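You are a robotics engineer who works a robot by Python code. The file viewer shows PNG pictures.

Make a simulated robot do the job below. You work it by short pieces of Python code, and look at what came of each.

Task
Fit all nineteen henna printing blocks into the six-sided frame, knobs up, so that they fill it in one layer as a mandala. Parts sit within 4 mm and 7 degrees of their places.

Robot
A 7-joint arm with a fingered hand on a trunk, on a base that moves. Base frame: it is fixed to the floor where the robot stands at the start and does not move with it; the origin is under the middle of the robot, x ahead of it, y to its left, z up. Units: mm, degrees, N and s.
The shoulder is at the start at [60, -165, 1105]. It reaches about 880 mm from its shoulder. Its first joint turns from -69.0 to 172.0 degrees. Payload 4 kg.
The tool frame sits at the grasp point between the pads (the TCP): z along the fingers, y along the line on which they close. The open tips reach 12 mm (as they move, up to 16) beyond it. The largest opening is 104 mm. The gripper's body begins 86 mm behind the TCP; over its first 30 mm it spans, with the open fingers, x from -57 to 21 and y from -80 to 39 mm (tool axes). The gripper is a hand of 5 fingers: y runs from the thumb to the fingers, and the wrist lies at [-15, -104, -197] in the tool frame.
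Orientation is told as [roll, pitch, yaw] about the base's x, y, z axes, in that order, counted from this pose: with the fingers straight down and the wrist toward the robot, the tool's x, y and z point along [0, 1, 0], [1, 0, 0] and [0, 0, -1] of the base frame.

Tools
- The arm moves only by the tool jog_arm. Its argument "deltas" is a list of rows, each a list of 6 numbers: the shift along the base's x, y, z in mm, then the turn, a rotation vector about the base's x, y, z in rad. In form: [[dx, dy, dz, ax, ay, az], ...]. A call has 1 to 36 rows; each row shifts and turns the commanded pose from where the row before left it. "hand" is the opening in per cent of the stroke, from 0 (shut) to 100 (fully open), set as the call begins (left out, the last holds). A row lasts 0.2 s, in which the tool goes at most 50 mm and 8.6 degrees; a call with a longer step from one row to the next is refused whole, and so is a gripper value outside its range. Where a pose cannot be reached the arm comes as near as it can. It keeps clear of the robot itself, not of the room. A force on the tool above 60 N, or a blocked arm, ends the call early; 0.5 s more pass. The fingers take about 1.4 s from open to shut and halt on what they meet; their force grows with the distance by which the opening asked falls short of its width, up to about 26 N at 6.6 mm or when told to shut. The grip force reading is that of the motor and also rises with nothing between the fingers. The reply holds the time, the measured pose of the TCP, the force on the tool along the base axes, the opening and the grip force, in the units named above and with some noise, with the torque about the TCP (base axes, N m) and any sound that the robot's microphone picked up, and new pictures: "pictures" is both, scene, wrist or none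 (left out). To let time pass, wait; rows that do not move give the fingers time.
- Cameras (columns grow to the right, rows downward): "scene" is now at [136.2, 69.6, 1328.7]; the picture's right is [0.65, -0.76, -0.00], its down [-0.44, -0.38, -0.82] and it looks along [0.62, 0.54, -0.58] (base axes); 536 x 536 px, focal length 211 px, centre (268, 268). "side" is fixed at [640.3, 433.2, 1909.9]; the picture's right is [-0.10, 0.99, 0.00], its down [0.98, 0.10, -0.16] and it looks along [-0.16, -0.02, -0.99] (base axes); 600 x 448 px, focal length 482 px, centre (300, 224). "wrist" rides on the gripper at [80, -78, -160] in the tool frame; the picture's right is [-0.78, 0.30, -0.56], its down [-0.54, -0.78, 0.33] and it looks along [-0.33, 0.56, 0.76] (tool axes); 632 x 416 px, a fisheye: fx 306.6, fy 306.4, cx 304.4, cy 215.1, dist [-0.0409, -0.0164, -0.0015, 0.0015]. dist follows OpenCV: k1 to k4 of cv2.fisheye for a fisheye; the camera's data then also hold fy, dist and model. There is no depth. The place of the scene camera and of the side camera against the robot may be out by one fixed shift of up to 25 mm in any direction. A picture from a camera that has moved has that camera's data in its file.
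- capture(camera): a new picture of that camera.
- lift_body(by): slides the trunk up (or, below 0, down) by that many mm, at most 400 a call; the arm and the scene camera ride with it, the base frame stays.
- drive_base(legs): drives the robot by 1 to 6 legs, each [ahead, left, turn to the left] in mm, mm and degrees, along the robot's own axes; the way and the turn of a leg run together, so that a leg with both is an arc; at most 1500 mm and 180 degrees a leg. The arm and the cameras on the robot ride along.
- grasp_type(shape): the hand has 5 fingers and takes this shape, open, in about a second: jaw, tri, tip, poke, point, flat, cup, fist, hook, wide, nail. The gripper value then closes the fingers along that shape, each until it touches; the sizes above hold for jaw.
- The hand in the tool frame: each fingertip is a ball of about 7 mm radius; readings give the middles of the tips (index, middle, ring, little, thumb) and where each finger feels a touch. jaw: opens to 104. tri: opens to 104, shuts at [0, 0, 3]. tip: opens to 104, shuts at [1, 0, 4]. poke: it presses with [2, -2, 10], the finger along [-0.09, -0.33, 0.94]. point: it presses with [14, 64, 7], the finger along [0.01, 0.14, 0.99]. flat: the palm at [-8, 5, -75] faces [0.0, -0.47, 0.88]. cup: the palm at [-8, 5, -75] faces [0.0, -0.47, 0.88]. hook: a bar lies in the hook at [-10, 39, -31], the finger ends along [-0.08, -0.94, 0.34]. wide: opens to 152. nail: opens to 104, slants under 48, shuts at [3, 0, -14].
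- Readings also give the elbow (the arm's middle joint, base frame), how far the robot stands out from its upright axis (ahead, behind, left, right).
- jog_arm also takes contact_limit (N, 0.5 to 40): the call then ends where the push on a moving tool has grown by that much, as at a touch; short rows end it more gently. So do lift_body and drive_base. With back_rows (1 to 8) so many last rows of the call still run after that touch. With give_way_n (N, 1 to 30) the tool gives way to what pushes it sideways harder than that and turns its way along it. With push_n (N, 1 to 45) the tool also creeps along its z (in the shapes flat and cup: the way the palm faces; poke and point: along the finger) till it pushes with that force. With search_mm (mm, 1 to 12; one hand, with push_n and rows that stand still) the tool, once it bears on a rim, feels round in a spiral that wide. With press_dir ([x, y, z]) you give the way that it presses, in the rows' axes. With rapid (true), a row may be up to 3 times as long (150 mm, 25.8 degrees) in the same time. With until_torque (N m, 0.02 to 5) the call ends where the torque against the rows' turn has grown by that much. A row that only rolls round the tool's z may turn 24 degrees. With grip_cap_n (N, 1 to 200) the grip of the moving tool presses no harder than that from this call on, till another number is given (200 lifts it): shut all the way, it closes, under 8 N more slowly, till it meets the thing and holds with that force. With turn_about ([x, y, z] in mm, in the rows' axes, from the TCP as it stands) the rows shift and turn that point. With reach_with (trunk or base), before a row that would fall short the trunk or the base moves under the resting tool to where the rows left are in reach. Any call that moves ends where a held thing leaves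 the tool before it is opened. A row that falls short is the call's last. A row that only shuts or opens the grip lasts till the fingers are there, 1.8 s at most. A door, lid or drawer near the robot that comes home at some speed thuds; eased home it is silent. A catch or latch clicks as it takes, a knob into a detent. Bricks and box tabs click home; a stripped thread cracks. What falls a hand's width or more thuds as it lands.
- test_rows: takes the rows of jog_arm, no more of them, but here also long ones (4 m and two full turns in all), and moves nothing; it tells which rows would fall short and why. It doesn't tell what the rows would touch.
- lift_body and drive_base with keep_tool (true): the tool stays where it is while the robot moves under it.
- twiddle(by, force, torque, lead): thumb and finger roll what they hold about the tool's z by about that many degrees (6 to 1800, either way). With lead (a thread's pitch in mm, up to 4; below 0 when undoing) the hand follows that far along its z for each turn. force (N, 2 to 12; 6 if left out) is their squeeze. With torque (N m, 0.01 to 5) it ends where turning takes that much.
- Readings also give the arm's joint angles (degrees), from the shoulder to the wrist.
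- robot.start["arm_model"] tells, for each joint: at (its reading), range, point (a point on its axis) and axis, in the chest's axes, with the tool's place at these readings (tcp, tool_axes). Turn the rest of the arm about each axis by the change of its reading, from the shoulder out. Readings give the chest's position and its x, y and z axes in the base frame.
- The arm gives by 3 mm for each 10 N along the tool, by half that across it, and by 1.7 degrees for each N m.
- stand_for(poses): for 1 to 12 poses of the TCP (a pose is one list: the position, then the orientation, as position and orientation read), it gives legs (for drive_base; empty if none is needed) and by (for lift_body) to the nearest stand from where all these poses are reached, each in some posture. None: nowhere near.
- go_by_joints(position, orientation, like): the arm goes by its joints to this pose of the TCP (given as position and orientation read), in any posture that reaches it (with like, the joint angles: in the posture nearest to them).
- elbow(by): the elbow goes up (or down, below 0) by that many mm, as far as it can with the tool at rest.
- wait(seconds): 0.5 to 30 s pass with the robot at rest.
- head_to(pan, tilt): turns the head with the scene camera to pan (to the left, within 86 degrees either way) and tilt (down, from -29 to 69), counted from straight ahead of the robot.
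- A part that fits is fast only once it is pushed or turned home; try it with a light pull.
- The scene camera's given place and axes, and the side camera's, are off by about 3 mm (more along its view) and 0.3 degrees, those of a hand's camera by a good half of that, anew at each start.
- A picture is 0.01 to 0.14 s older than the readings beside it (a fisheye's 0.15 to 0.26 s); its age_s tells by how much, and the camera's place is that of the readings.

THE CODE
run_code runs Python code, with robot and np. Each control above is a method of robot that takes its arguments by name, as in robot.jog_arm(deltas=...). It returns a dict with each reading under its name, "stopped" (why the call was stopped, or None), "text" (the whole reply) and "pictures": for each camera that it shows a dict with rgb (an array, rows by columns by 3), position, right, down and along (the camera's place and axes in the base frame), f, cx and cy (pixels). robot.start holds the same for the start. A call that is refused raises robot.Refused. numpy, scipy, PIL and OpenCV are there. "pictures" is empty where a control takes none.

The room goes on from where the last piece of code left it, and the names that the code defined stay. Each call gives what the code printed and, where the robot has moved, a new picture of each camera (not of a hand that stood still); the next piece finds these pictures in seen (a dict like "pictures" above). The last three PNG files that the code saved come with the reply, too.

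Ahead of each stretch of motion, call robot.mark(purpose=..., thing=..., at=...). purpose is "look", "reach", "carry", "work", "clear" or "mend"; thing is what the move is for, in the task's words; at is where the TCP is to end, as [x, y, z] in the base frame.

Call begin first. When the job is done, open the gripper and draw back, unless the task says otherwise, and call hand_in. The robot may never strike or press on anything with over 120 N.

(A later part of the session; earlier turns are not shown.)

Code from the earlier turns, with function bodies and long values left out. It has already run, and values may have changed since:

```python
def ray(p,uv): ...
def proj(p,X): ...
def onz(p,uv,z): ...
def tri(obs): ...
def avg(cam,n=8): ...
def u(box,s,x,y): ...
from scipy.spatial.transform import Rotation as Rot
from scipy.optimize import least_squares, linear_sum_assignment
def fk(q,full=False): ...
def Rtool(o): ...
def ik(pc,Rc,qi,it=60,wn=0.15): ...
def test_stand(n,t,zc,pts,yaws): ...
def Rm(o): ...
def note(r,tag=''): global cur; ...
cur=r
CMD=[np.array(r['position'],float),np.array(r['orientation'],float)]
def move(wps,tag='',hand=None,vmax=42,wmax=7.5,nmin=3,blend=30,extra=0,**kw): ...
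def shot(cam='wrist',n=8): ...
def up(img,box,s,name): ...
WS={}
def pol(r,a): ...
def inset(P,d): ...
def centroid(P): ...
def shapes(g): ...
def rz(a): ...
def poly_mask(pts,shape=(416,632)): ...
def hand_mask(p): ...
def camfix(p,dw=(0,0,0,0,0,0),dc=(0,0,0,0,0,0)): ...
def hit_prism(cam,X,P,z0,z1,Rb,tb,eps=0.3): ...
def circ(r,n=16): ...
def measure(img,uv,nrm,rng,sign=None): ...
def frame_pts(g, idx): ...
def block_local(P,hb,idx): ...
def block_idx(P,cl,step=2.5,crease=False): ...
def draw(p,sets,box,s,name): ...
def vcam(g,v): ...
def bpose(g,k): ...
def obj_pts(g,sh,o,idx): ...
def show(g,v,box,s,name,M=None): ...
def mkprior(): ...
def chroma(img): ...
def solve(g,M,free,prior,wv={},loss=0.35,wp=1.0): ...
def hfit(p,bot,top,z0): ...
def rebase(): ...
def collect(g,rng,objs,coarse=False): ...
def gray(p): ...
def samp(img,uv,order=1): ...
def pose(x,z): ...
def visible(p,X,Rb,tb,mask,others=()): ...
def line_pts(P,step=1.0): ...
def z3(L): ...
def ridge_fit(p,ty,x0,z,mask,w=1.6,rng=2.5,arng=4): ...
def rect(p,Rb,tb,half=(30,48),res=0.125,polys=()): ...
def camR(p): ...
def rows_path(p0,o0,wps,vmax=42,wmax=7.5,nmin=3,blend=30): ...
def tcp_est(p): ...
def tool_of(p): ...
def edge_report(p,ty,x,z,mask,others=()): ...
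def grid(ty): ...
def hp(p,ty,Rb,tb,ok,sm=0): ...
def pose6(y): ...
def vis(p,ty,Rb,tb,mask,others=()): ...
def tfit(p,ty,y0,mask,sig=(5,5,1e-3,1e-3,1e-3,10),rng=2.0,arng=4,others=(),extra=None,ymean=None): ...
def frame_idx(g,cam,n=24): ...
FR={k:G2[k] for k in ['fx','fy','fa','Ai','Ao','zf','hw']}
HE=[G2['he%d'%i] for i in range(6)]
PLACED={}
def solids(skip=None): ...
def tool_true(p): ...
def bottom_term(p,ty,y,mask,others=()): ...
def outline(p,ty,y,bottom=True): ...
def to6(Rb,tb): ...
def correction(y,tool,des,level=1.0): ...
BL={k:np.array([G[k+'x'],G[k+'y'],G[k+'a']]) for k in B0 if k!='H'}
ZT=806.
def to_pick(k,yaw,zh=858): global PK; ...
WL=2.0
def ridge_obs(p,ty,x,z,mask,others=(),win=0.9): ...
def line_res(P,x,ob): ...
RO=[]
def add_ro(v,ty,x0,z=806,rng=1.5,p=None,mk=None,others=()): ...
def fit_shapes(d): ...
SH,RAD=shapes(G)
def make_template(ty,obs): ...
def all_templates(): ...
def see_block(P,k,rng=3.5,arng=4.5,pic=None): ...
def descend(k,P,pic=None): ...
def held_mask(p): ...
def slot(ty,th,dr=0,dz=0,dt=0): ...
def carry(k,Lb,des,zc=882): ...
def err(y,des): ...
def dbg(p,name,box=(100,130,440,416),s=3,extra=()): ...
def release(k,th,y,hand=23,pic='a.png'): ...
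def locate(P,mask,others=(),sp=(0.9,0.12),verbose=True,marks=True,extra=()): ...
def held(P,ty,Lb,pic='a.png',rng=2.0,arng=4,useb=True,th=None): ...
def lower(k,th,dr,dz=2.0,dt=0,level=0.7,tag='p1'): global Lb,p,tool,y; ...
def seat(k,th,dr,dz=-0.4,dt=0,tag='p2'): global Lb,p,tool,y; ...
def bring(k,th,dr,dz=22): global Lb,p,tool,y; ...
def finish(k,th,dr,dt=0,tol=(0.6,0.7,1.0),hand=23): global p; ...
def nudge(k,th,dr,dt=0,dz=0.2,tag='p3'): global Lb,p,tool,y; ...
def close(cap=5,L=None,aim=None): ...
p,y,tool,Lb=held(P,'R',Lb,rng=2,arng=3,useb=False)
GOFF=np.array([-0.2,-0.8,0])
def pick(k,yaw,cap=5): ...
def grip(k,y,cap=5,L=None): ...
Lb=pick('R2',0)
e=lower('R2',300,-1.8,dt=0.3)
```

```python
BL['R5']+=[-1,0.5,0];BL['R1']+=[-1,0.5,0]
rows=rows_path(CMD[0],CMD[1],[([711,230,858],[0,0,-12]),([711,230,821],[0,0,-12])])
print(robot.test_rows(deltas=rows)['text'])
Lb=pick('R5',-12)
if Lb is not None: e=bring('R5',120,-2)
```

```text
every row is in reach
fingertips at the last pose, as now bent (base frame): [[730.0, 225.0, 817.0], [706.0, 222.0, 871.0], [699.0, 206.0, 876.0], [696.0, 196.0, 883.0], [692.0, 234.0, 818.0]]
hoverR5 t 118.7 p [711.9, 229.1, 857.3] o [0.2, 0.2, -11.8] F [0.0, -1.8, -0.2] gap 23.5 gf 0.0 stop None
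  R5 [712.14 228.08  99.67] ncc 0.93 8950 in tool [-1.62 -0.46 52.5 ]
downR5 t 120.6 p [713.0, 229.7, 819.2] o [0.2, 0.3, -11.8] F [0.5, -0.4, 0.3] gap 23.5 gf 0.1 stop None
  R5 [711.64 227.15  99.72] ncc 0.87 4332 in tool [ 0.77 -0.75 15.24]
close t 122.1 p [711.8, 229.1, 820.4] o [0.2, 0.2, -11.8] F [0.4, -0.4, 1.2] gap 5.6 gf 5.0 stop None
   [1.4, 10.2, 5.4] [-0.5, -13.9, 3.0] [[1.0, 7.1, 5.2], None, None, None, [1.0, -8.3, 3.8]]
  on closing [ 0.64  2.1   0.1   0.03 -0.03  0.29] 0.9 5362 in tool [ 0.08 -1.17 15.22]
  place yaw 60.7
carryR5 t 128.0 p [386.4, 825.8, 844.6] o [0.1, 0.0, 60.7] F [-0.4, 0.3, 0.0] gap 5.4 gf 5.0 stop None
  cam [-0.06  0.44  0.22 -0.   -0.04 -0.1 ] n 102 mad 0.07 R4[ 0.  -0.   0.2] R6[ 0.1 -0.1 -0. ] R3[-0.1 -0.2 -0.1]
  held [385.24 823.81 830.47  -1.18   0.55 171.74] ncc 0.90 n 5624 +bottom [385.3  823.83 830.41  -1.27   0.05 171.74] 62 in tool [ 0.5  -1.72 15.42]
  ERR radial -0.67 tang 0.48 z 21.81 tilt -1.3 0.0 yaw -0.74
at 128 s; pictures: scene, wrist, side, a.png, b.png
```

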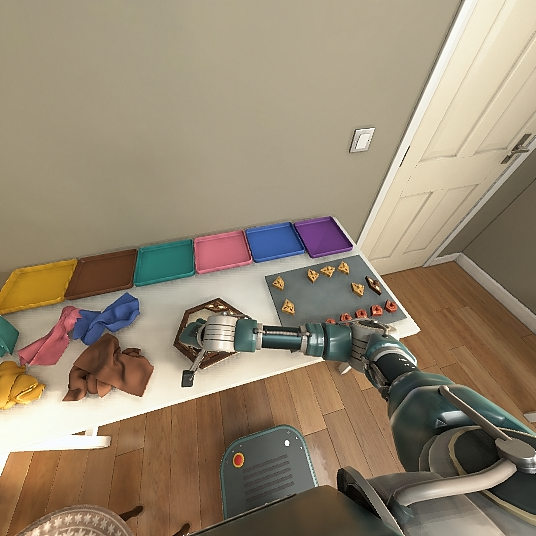

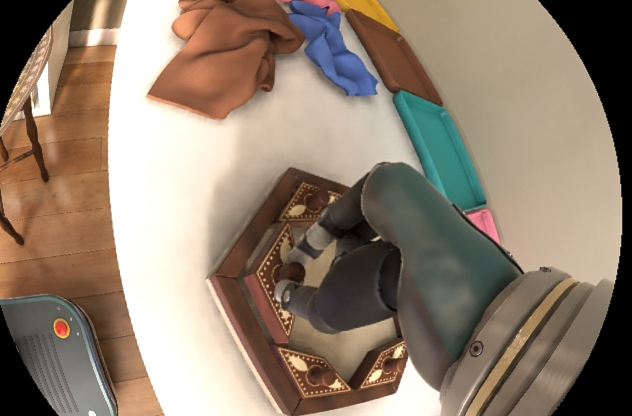

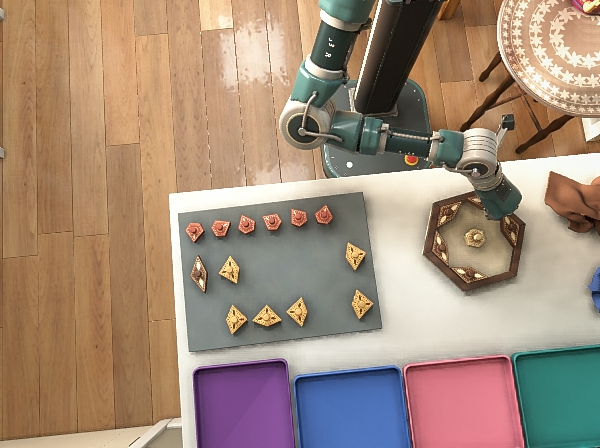

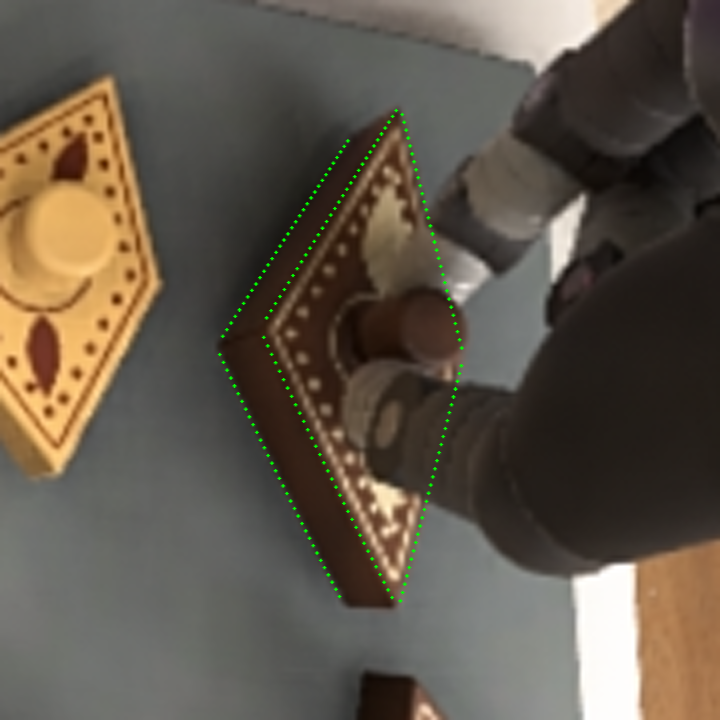

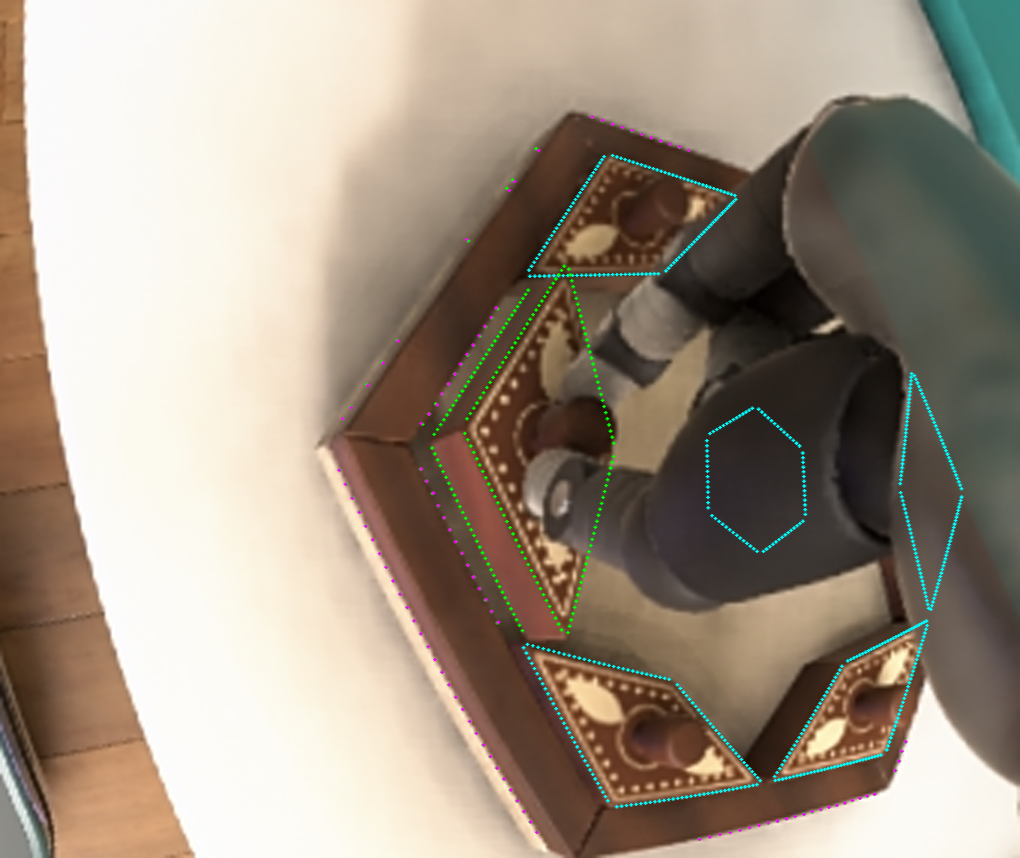

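```python
def wpoly(ty,y): return SH[ty]@rz(y[5])[:2,:2].T+y[:2]
def pgap(A,B):
    def seg(P,Q):
        a=Q;d=np.roll(Q,-1,0)-Q;t=np.clip(((P[:,None]-a)*d).sum(2)/(d*d).sum(1),0,1)
        return np.linalg.norm(P[:,None]-(a+t[...,None]*d),axis=2).min()
    def sat(P,Q):
        e=np.roll(P,-1,0)-P;n=np.stack([e[:,1],-e[:,0]],1);n/=np.linalg.norm(n,axis=1)[:,None]
        return ((Q@n.T).min(0)-(n*P).sum(1)).max()
    s=max(sat(A,B),sat(B,A))
    return s if s<=0 else min(seg(A,B),seg(B,A))
def gaps(ty,y,skip=None):
    A=wpoly(ty,y);n=np.array([pol(1,FR['fa']+30+60*k) for k in range(6)])
    g={'wall':FR['Ai']-((A-[FR['fx'],FR['fy']])@n.T).max()}
    for k,q in PLACED.items():
        if k!=skip and np.linalg.norm(q[:2]-y[:2])<95: g[k]=pgap(A,wpoly(k[0],q))
    return {k:round(float(v),2) for k,v in g.items() if v<6}
def best(ty,th,drs,yaw=1.5,cap=2.5):
    out=[]
    for dr in drs:
        for dt in np.arange(-1.5,1.51,0.1):
            q=slot(ty,th,dr,0,dt);m=min(min(list(gaps(ty,q+[0,0,0,0,0,a]).values())+[9]) for a in(-yaw,yaw))
            out.append((min(m,cap)-0.02*abs(dr)-0.02*abs(dt),dr,dt))
    m,dr,dt=max(out);print('  best dr %.1f dt %.1f'%(dr,dt),gaps(ty,slot(ty,th,dr,0,dt)));return dr,dt
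dr,dt=best('R',120,np.arange(-4,0,0.25))
def lower(k,th,dr,dz=2.0,dt=0,level=0.7,tag='p1',cl=None):
    global p,y,tool,Lb
    pn,on=correction(y,tool,slot(k[0],th,dr,dz,dt),level=level);a0=to6(Lb[0]@np.eye(3),Lb[1]);R0=Lb[0]
    kw={'contact_limit':cl} if cl else {}
    r=move([(np.r_[pn[:2],CMD[0][2]-0.1*(CMD[0][2]-pn[2])],on),(pn,on)],'low'+k,vmax=4.5,blend=1.5,extra=2,**kw)
    P=shot(n=12);WS[k+tag]=P
    p,y,tool,Lb=held(P,k[0],Lb,rng=1,arng=3,useb=False);print('  turned in hand',np.degrees(Rot.from_matrix(Lb[0]@R0.T).as_rotvec()),gaps(k[0],y))
    return err(y,slot(k[0],th))
e=lower('R5',120,max(dr,-2.5),dt=dt)
```

```text
best dr -4.0 dt -0.4 {'wall': 3.87, 'R4': 2.91, 'R6': 2.9}
  shift [  1.91   0.41 -19.79] turn [ 0.89 -0.02  0.74]
lowR5 t 130.3 p [390.9, 824.3, 824.9] o [0.5, -0.5, 61.4] F [0.2, -0.5, 0.4] gap 7.1 gf 5.0 stop None
  cam [-1.38  0.03 -1.1  -0.    0.06 -0.11] n 67 mad 0.06 R4[-0.1  0.1  0.2] R6[ 0.1  0.  -0.1] R3[-0.  -0.2 -0.2]
  held [388.49 824.88 809.96  -1.32   1.52 174.09] ncc 0.91 n 5492 in tool [ 0.2  -1.76 15.32]
  turned in hand [ 1.14  1.02 -1.64] {'wall': 2.18, 'R4': 1.9, 'R6': 3.81}
  ERR radial -3.69 tang -0.97 z 1.36 tilt -1.3 1.5 yaw 1.61
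at 130 s; pictures: scene, wrist, side, a.png
```

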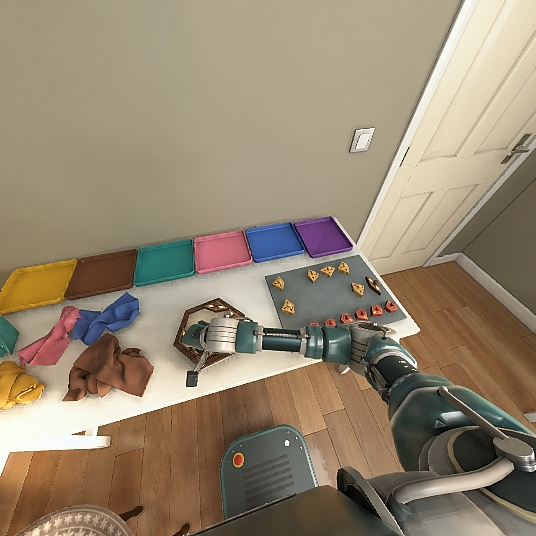

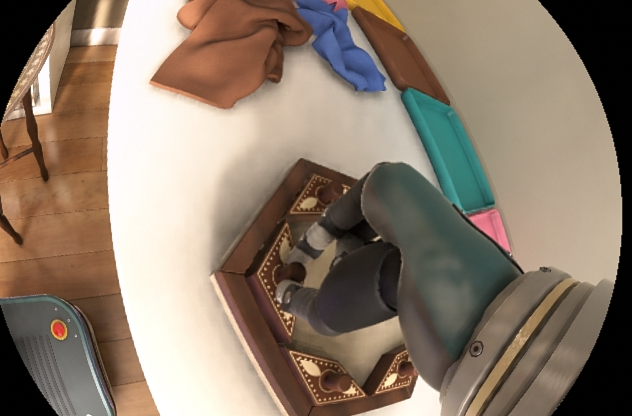

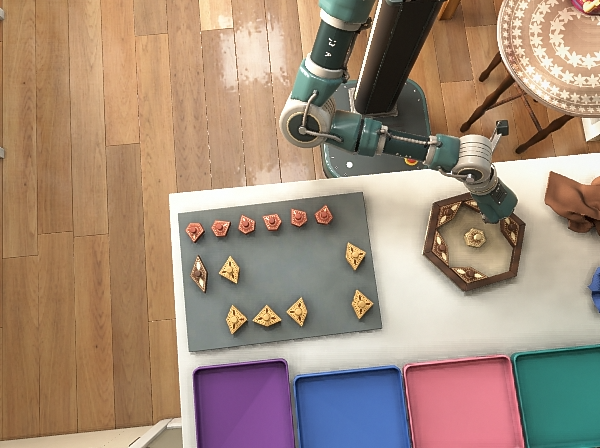

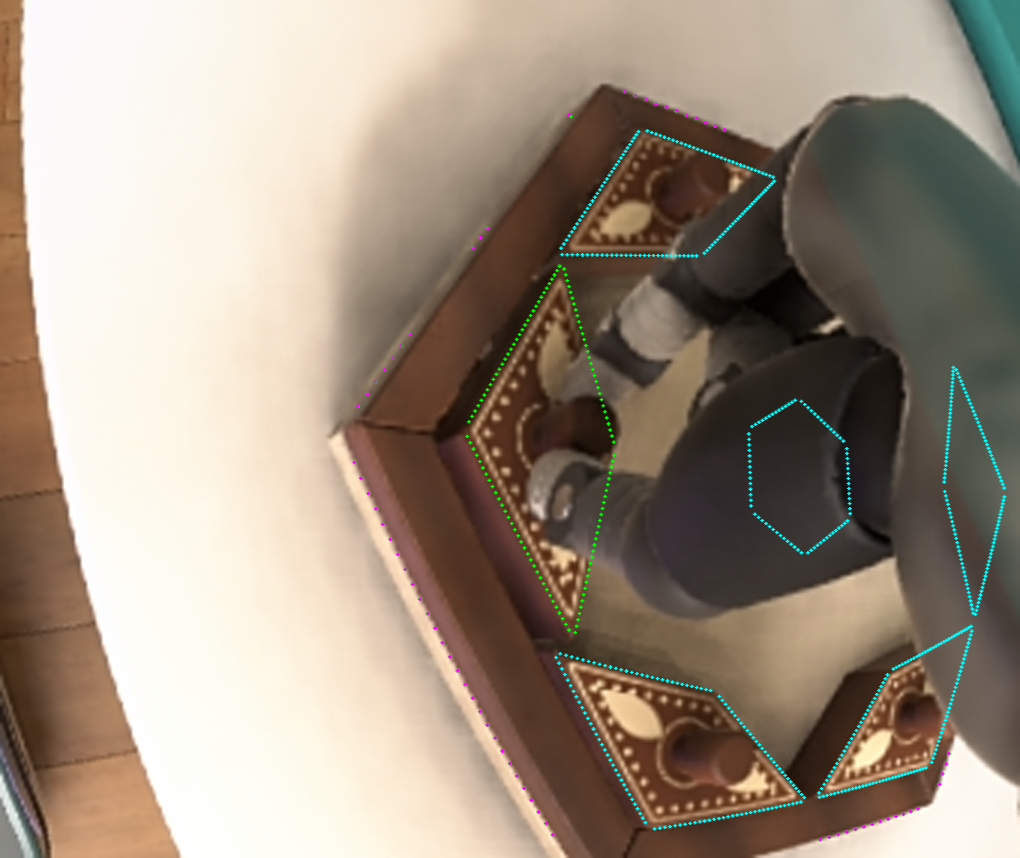

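```python
finish('R5',120,0.9)
```

```text
shift [-4.65 -0.38 -1.76] turn [-0.04 -0.04 -1.61]
setR5 t 131.8 p [387.2, 825.1, 823.6] o [0.3, -0.9, 60.2] F [0.4, 0.5, 1.5] gap 7.2 gf 5.1 stop None
  mean F [0.19, 0.35, 0.6]
  cam [-1.12  0.64  0.06  0.02 -0.03  0.01] n 87 mad 0.06 R4[ 0.1 -0.   0.2] R6[ 0.1 -0.  -0.1] R3[-0.1 -0.3 -0.2]
  held [384.43 824.49 808.6    0.14  -0.1  172.6 ] ncc 0.91 n 5418 in tool [ 0.1  -1.48 15.23]
  ERR radial 0.29 tang -0.06 z -0.00 tilt 0.1 -0.1 yaw 0.11
open t 133.5 p [385.4, 824.3, 823.5] o [0.2, -0.8, 60.2] F [-1.2, 0.8, -0.2] gap 25.6 gf 0.1 stop None
  cam [-0.81  0.69  0.09  0.03 -0.04 -0.03] n 87 mad 0.06 R4[0.  0.  0.4] R6[ 0.  -0.  -0.1] R3[-0.  -0.3 -0.2]
  released [384.48 824.38 172.5 ] 0.88 5317
  ERR radial 0.22 tang 0.04 z 0.00 tilt 0.0 0.0 yaw 0.02
at 134 s; pictures: scene, wrist, side, a.png
```

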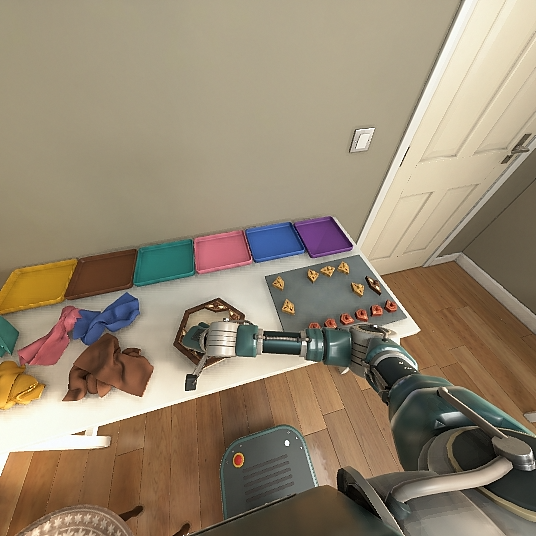

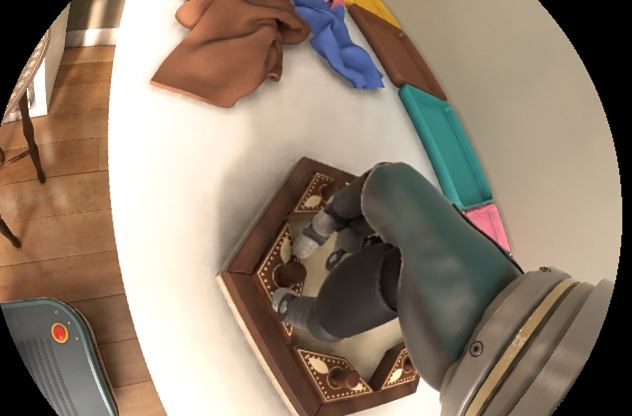

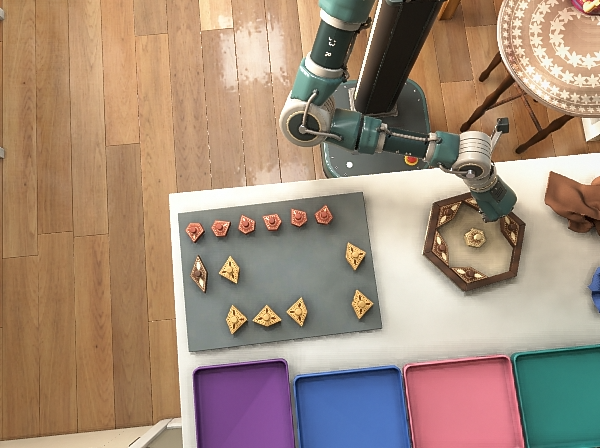

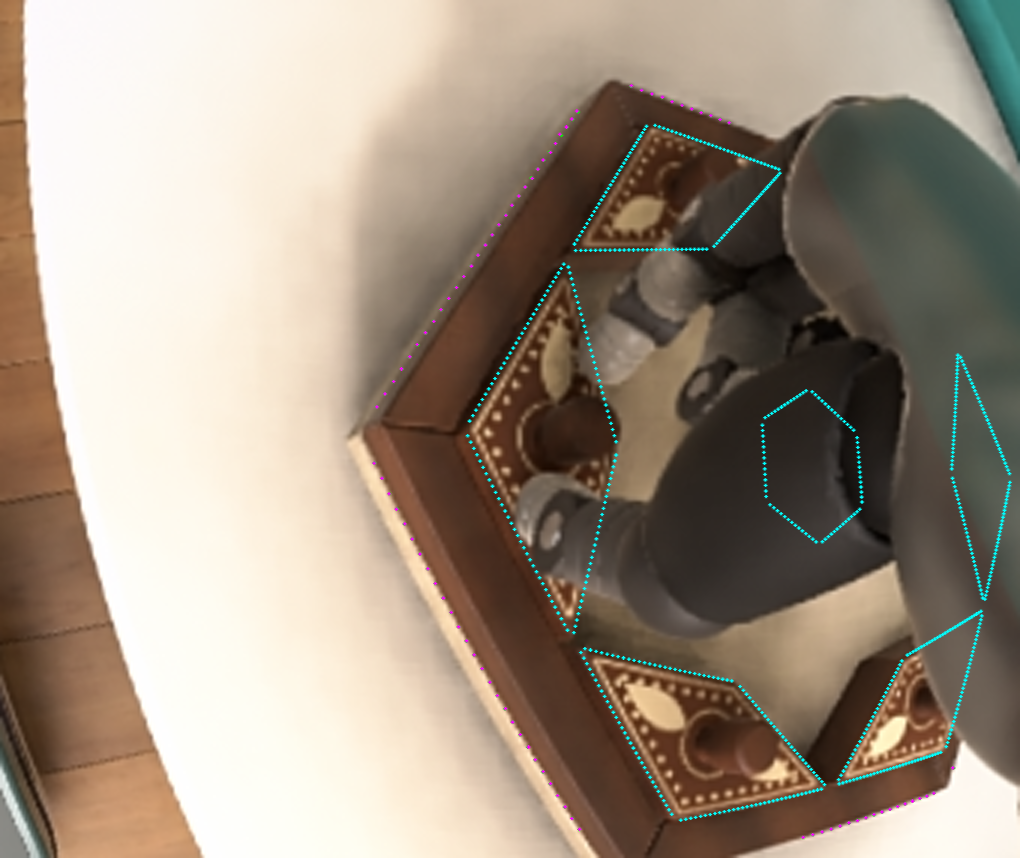

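```python
PLACED['R3'][:2]+=[-0.05,-0.2]
tg=slot('R',0)
rows=rows_path(CMD[0],CMD[1],[([616,195,858],[0,0,-38]),([616,195,821],[0,0,-38])])
print(robot.test_rows(deltas=rows)['text'][:60])
print(robot.test_rows(deltas=rows_path(CMD[0],CMD[1],[([tg[0],tg[1],880],[0,0,86]),([tg[0],tg[1],822],[0,0,86])]))['text'][:60])
HANDC=[9,14]
def close(cap=5,L=None,aim=None):
    aim=GOFF[:2] if aim is None else np.array(aim)
    rows=[[0]*6]*3
    if L is not None and (abs(L[0]-aim[0])>0.6 or abs(L[1]-aim[1])>1.5):
        d=Rtool(CMD[1])@np.r_[(L[:2]-aim)*0.75,0];d[2]=0;CMD[0]=CMD[0]+d;rows=[list(map(float,np.r_[d,0,0,0]))]+rows
    r=note(robot.jog_arm(deltas=rows,hand=HANDC[0],grip_cap_n=HANDC[1]),'close');print('  ',r['fingertips'][0],r['fingertips'][4],r.get('touch'))
    return r
Lb=pick('R1',-38)
```

```text
every row is in reach
fingertips at the last pose, as now be
every row is in reach
fingertips at the last pose, as now be
hoverR1 t 139.2 p [618.3, 195.1, 856.7] o [0.0, 0.0, -38.0] F [0.1, -0.7, -0.1] gap 25.6 gf 0.0 stop None
  R1 [614.33 192.81 -72.01] ncc 0.89 7500 in tool [-3.18 -2.74 52.16]
downR1 t 141.0 p [614.6, 193.7, 820.6] o [0.0, 0.1, -38.0] F [-0.4, -0.2, 0.5] gap 25.6 gf 0.1 stop None
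  R1 [615.82 193.02 -71.7 ] ncc 0.89 5288 in tool [ 0.32 -0.7  15.03]
close t 142.7 p [614.6, 193.6, 820.8] o [0.0, 0.0, -38.0] F [0.6, -0.9, 0.2] gap 10.3 gf 6.4 stop None
   [2.1, 9.6, 3.3] [-0.4, -13.3, 3.1] [[2.3, 5.9, 4.3], None, None, None, [1.3, -7.7, 2.8]]
  on closing [ 0.65  0.75 -0.01  0.19  0.36  1.65] 0.91 4853 in tool [ 1.32 -0.69 15.26]
at 143 s; pictures: scene, wrist, side, a.png
```

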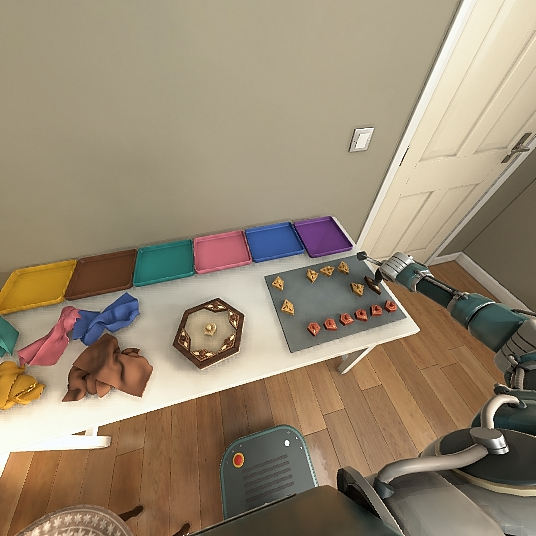

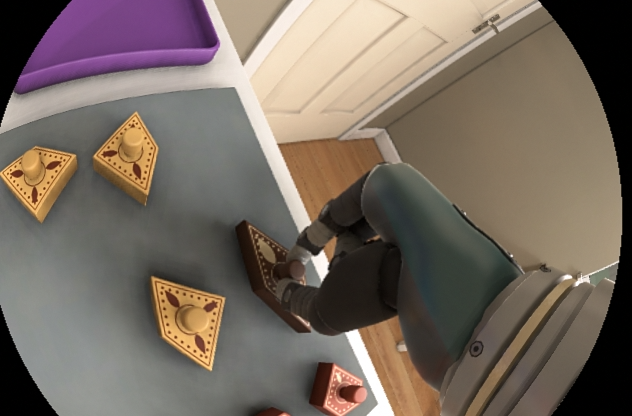

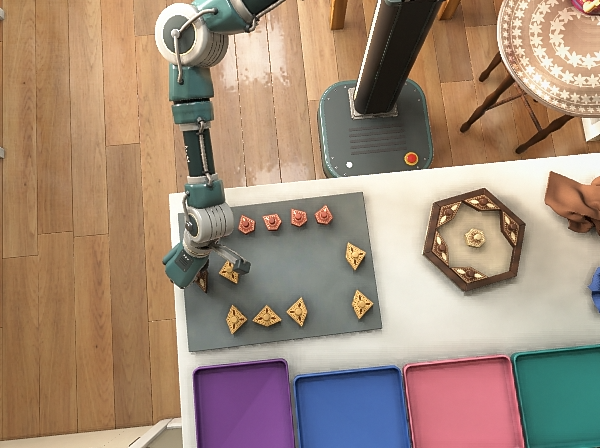

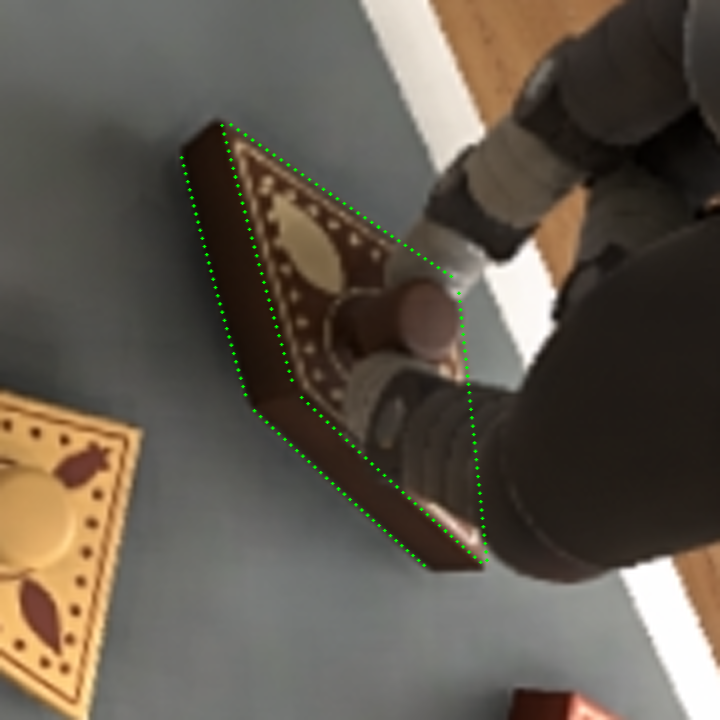

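```python
def scan(P,keys,mk=None):
    p=camfix(P,dc=HE);mk=hand_mask(P) if mk is None else mk
    for k in keys:
        y,c,n=tfit(p,k[0],[BL[k][0],BL[k][1],ZT,0,0,BL[k][2]],mk,rng=4,arng=4.5)
        if c>0.6 and n>2000: BL[k]=y[[0,1,5]];print(k,BL[k],round(c,2),n)
scan(WS['R1c'],['K1','K3','K4','P1'])
R0=Lb[0]
e=bring('R1',0,-2.5);print(np.degrees(Rot.from_matrix(Lb[0]@R0.T).as_rotvec()))
dr,dt=best('R',0,np.arange(-2.5,0,0.25))
```

```text
K1 [599.68 262.73 -69.49] 0.88 8055
K3 [707.46 287.76  97.04] 0.92 6855
K4 [ 694.74  357.68 -172.43] 0.91 7328
P1 [518.18 168.05   5.14] 0.92 4535
  place yaw 84.6
carryR1 t 147.9 p [519.3, 879.6, 843.6] o [0.2, 0.2, 84.6] F [-0.6, -0.2, 0.6] gap 11.3 gf 7.6 stop None
  cam [ 1.16  0.5   0.86 -0.14  0.04 -0.03] n 79 mad 0.09 H[-0.  -0.1  0. ] R4[-0.2 -0.   0. ] R6[-0.  -0.1 -0.1] R2[ 0.1 -0.1 -0.1] R5[-0.2 -0.1  0.1]
  held [518.73 879.92 829.65  -1.14  -0.43  50.71] ncc 0.93 n 4923 +bottom [518.77 879.96 829.6   -1.13  -0.8   50.58] 55 in tool [ 1.01 -0.7  15.31]
  ERR radial -0.53 tang 0.39 z 21.00 tilt -1.1 -0.8 yaw -1.91
[ 0.47 -1.13  1.75]
  best dr -2.5 dt 0.0 {'wall': 2.77, 'R4': 2.83, 'R2': 2.99}
at 148 s; pictures: scene, wrist, side, b.png
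```

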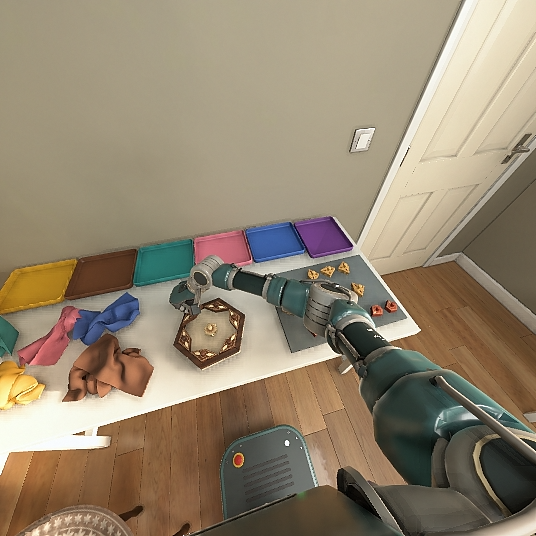

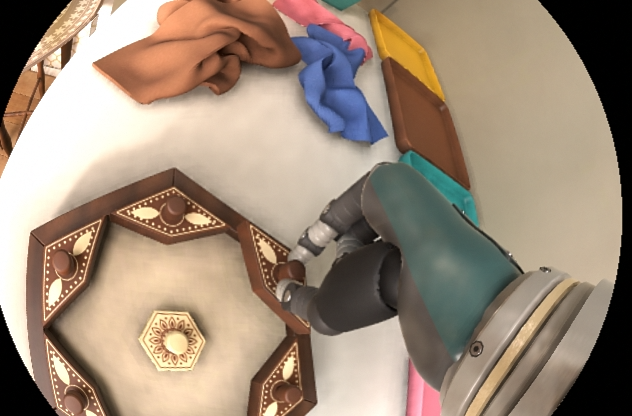

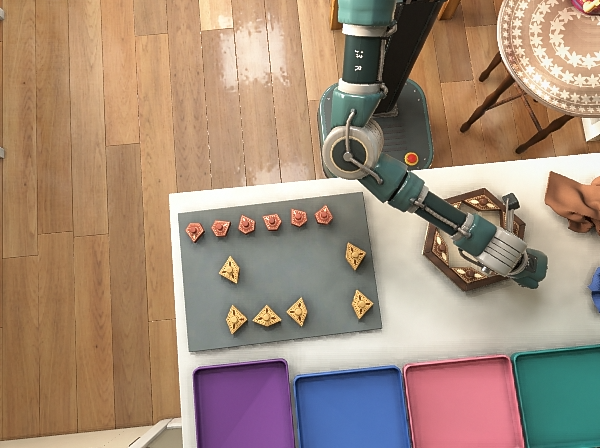

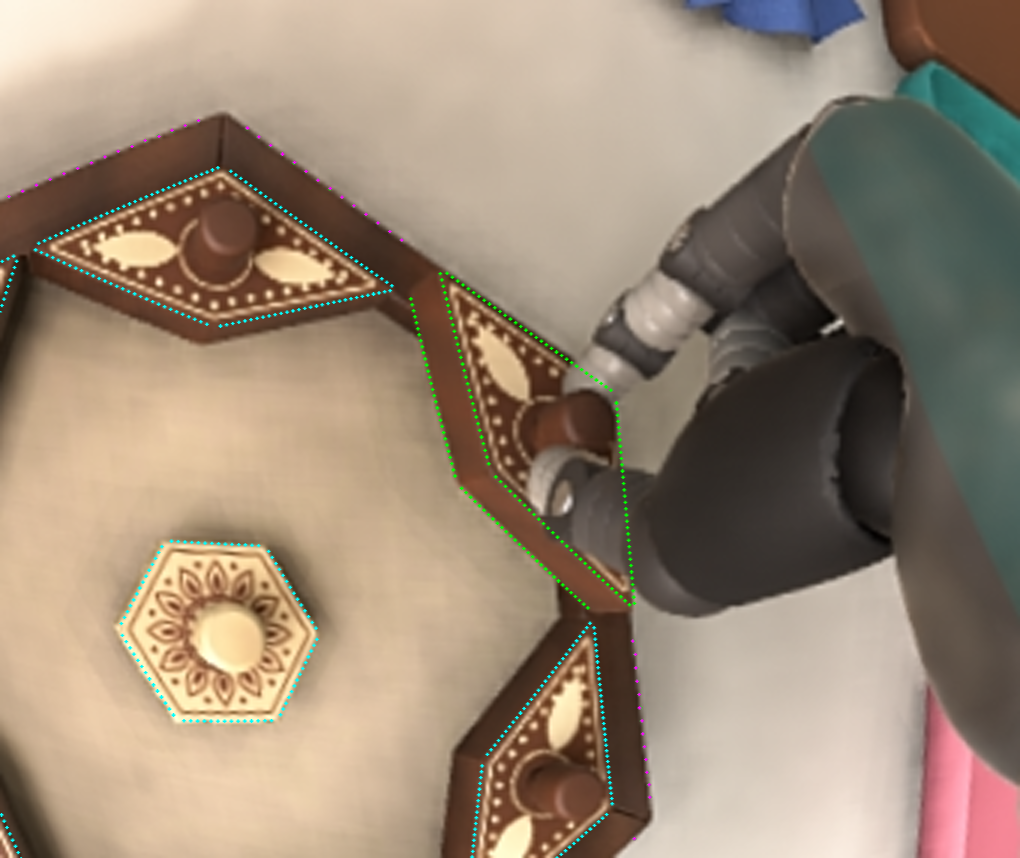

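```python
e=lower('R1',0,-2.5,cl=3)
if cur['stopped'] is None and e[2]<4: finish('R1',0,0.9)
```

```text
shift [ -0.75  -1.97 -19.  ] turn [0.77 0.58 1.91]
lowR1 t 150.3 p [519.2, 878.2, 826.1] o [0.6, -0.7, 86.5] F [-0.2, -0.7, 1.7] gap 11.3 gf 7.4 stop None
  cam [-0.34  0.08 -1.4  -0.05  0.06  0.11] n 87 mad 0.08 H[ 0.  -0.1  0.1] R4[-0.2  0.   0. ] R6[-0.  -0.1 -0. ] R2[ 0.1 -0.   0.1] R5[-0.3 -0.   0.1]
  held [517.05 877.59 810.06  -0.47  -0.36  52.7 ] ncc 0.93 n 4921 in tool [ 1.04 -0.72 15.29]
  turned in hand [0.16 0.04 0.04] {'wall': 3.41, 'R4': 2.8, 'R2': 3.45}
  ERR radial -3.46 tang 0.31 z 1.46 tilt -0.5 -0.4 yaw 0.22
  shift [ 2.9   3.27 -1.86] turn [ 0.   -0.   -0.22]
setR1 t 151.8 p [522.5, 881.4, 824.2] o [0.6, -0.7, 86.5] F [0.1, -0.5, 0.3] gap 11.3 gf 6.8 stop None
  mean F [-0.22, 0.05, -0.28]
  cam [-0.58  0.65  0.44 -0.07  0.1   0.01] n 86 mad 0.08 H[-0.  -0.   0.1] R4[-0.2 -0.   0. ] R6[-0.  -0.1 -0.1] R2[ 0.1 -0.  -0. ] R5[-0.2 -0.   0.1]
  held [519.87 881.24 808.57  -0.51  -0.48  52.55] ncc 0.93 n 4918 in tool [ 1.01 -0.77 15.29]
  ERR radial 1.15 tang 0.30 z -0.03 tilt -0.5 -0.5 yaw 0.06
open t 153.5 p [522.4, 881.4, 824.3] o [0.6, -0.7, 86.5] F [0.1, -0.2, 0.4] gap 23.2 gf 0.1 stop None
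  cam [-0.77  0.73  0.34 -0.07  0.09  0.01] n 84 mad 0.08 H[-0.  -0.1  0.1] R4[-0.2 -0.   0. ] R6[-0.1 -0.1 -0.1] R2[ 0.1 -0.1 -0. ] R5[-0.2 -0.   0.1]
  released [519.36 881.    52.6 ] 0.91 5358
  ERR radial 0.65 tang 0.56 z 0.00 tilt 0.0 0.0 yaw 0.11
at 154 s; pictures: scene, wrist, side, a.png
```

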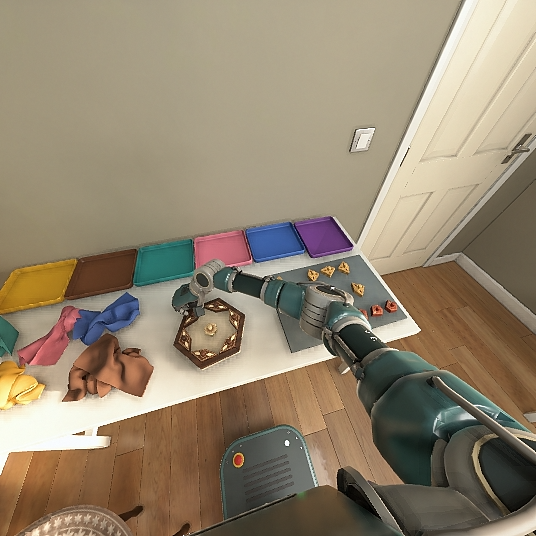

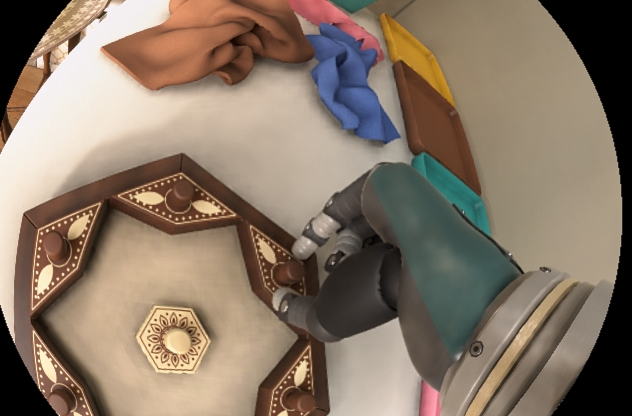

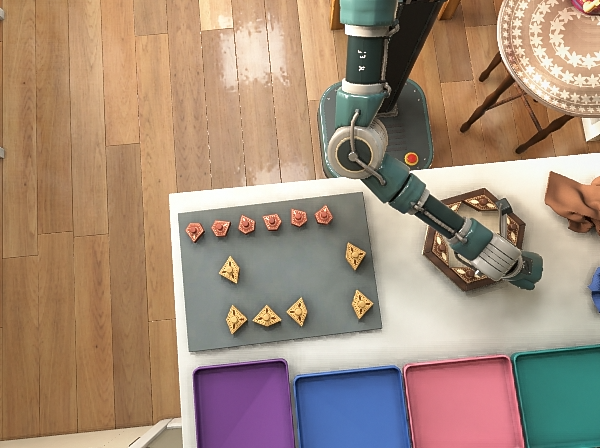

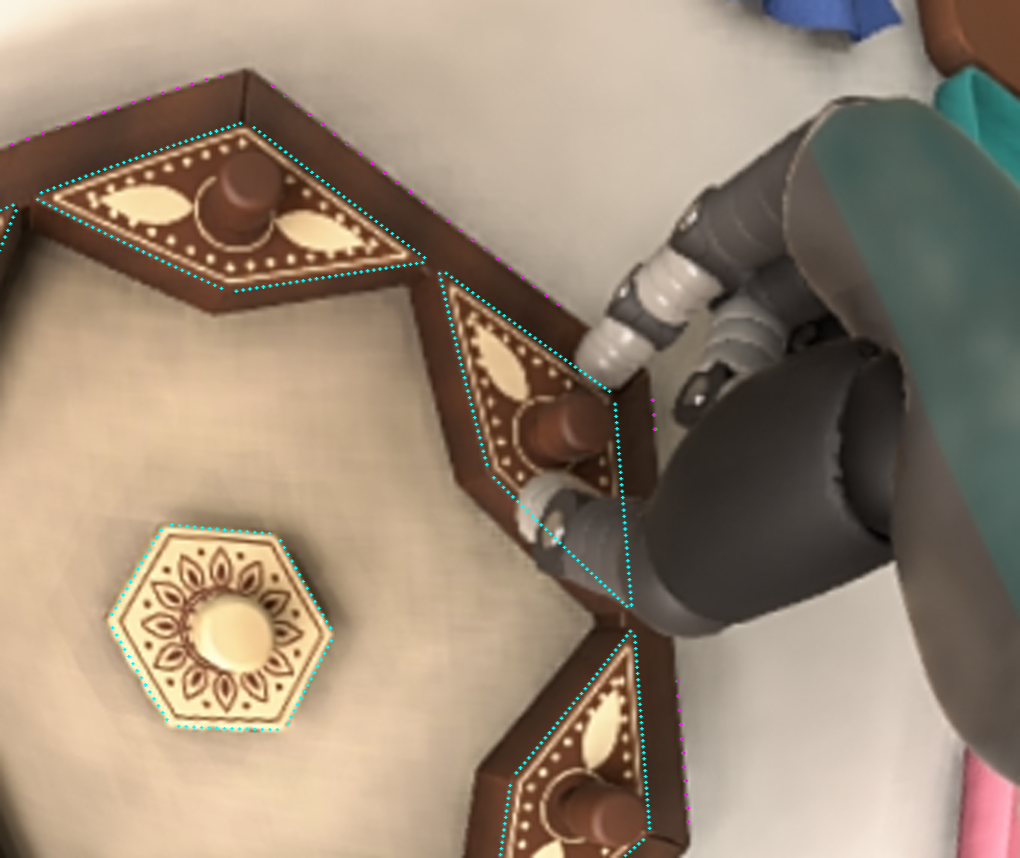

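```python
PLACED['R4'][0]-=0.12;PLACED['R5'][0]-=0.15
for v,k in [('R1c','K1'),('R1c','K3'),('R1c','K4'),('R6g','K2'),('R6g','K6'),('R4g','K2'),('R4g','P6')]:
    p_=camfix(WS[v],dc=HE);mk=hand_mask(p_)
    y_,c,n=tfit(p_,k[0],[BL[k][0],BL[k][1],ZT,0,0,BL[k][2]],mk,rng=3.5,arng=3)
    ob=ridge_obs(p_,k[0],y_[[0,1,5]],ZT,mk);s=least_squares(lambda x:line_res(inset(SH[k[0]],WL),x,ob),y_[[0,1,5]],loss='soft_l1',f_scale=0.15)
    print(v,k,round(c,2),s.x-y_[[0,1,5]],np.mean(s.fun).round(2))
    RO.append([v,k[0],0.5*(s.x+y_[[0,1,5]]),ob,p_,mk,ZT])
all_templates()
Lb=pick('K6',55)
if Lb is not None: e=bring('K6',30,-3)
```

```text
R1c K1 0.88 [-0.06 -0.02 -0.08] -0.02
R1c K3 0.92 [ 0.1  -0.01 -0.12] -0.02
R1c K4 0.91 [ 0.    0.07 -0.1 ] -0.02
R6g K2 0.89 [ 0.05  0.03 -0.09] -0.01
R6g K6 0.92 [ 0.05 -0.01 -0.15] -0.01
R4g K2 0.93 [ 0.07 -0.02 -0.18] -0.05
R4g P6 0.94 [-0.01 -0.04 -0.07] -0.02
hoverK6 t 156.9 p [646.8, 566.9, 856.9] o [0.1, 0.0, 55.1] F [-0.7, 0.1, -0.4] gap 23.2 gf 0.2 stop None
  K6 [646.08 567.21  99.26] ncc 0.92 6618 in tool [-0.15 -2.16 52.61]
downK6 t 158.8 p [644.8, 567.2, 818.7] o [0.3, 0.0, 55.0] F [0.1, -0.3, 0.4] gap 23.3 gf 0.0 stop None
  K6 [643.7  565.61  99.19] ncc 0.95 5004 in tool [-0.05 -1.32 13.71]
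NOT CLOSED
at 159 s; pictures: scene, wrist, side, b.png, a.png
```

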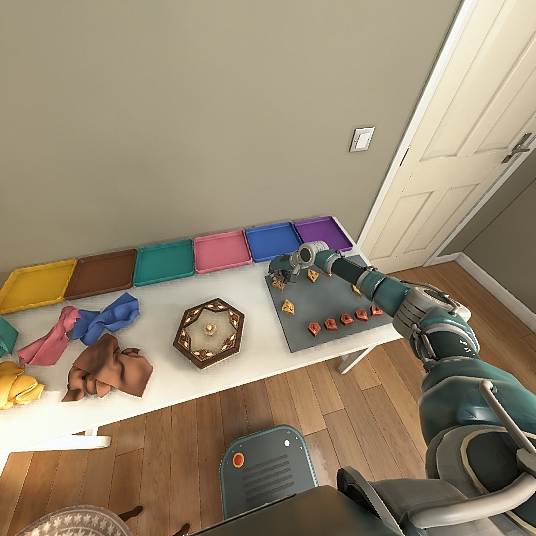

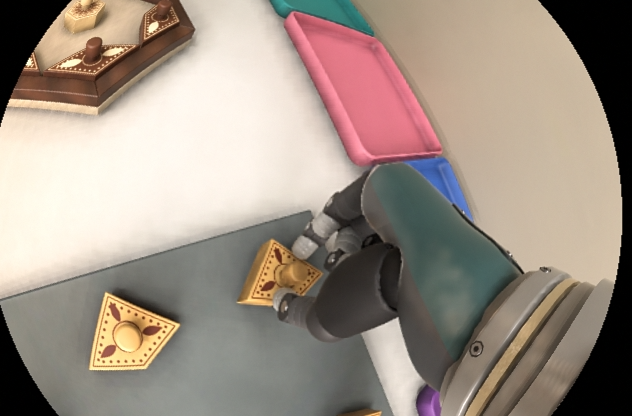

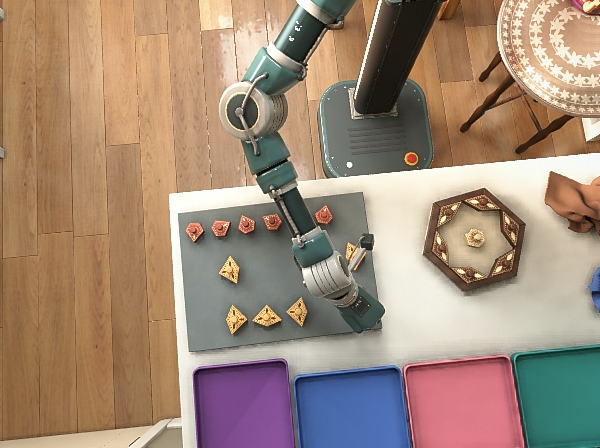

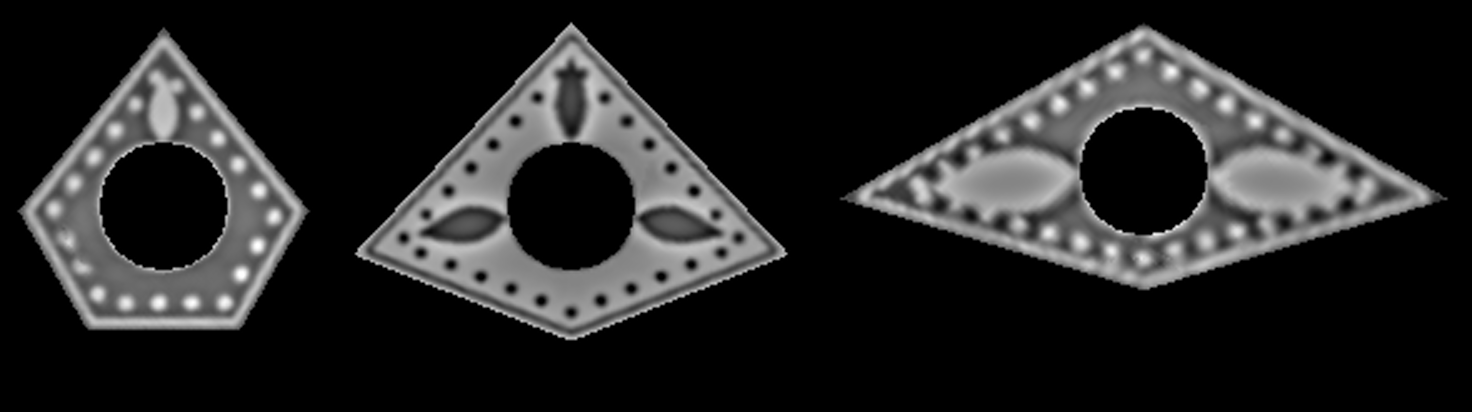

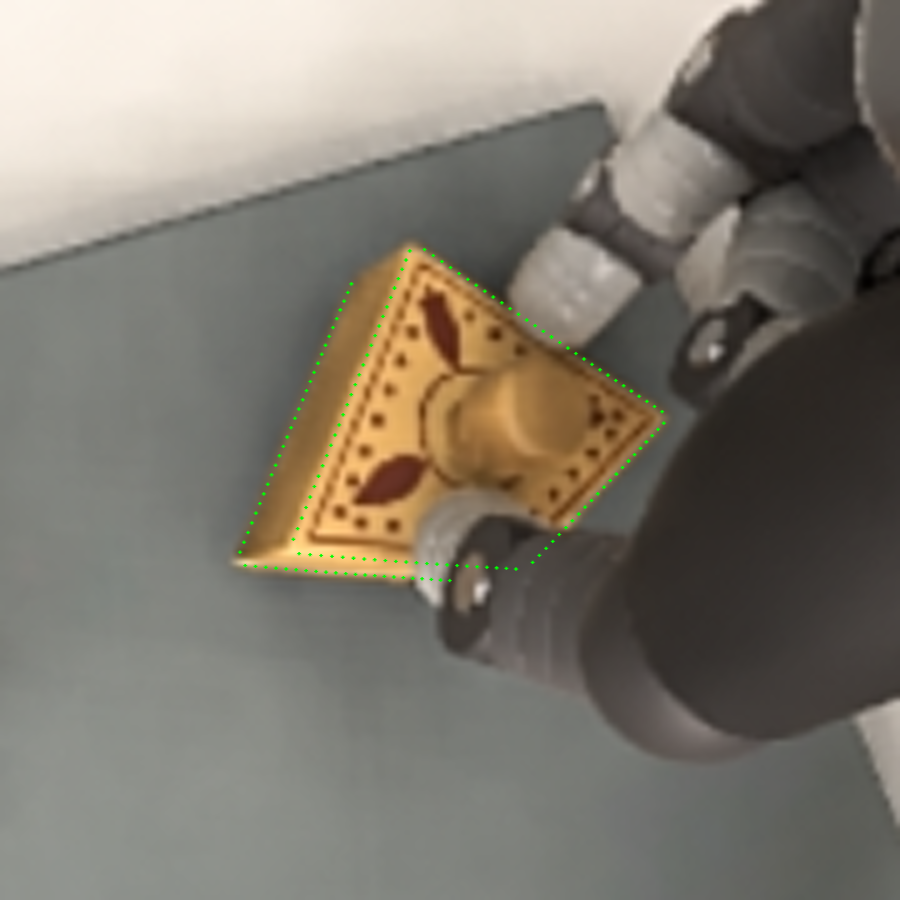

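```python
def see_block(P,k,rng=3.5,arng=4.5,pic=None):
    p=camfix(P,dc=HE);mk=hand_mask(P)
    y,c,n=tfit(p,k[0],[BL[k][0],BL[k][1],ZT,0,0,BL[k][2]],mk,sig=(5,5,0.7,1e-3,1e-3,10),rng=rng,arng=arng)
    Rt,t=tool_true(p);L=Rt.T@(y[:3]-t)
    print(' ',k,y[[0,1,2,5]],'ncc %.2f'%c,n,'in tool',L)
    if pic: draw(p,[(outline(p,k[0],y),(0,255,0))],(190,190,370,370),5,pic)
    return y,c,(Rt,t),L
y,c,tool,L=see_block(WS['K6g'],'K6',rng=3)
assert abs(L[0]-GOFF[0])<2 and 13.2<L[2]<17
Lb=grip('K6',y,L=L)
e=bring('K6',30,-3)
```

```text
K6 [643.73 565.61 805.94  99.19] ncc 0.95 5005 in tool [-0.08 -1.29 13.76]
close t 160.3 p [644.9, 567.2, 818.5] o [0.3, 0.0, 55.0] F [-0.2, -0.2, 0.3] gap 16.7 gf 11.8 stop None
   [0.7, 14.5, 4.1] [0.5, -18.1, 3.0] [[4.2, 17.0, 12.0], None, None, None, [3.9, -21.7, 11.9]]
  on closing [-2.82  0.26  0.08  0.73 -0.16 -5.62] 0.95 5215 in tool [ 2.34 -2.77 13.5 ]
Traceback (most recent call last):
  File "code63", line 11, in <module>
    Lb=grip('K6',y,L=L)
  File "code54", line 14, in grip
    assert c>0.6 and abs(Ln[0]-0.2)<2.0
           ^^^^^^^^^^^^^^^^^^^^^^^^^^^^
AssertionError
at 160 s; pictures: scene, wrist, side, a.png
```

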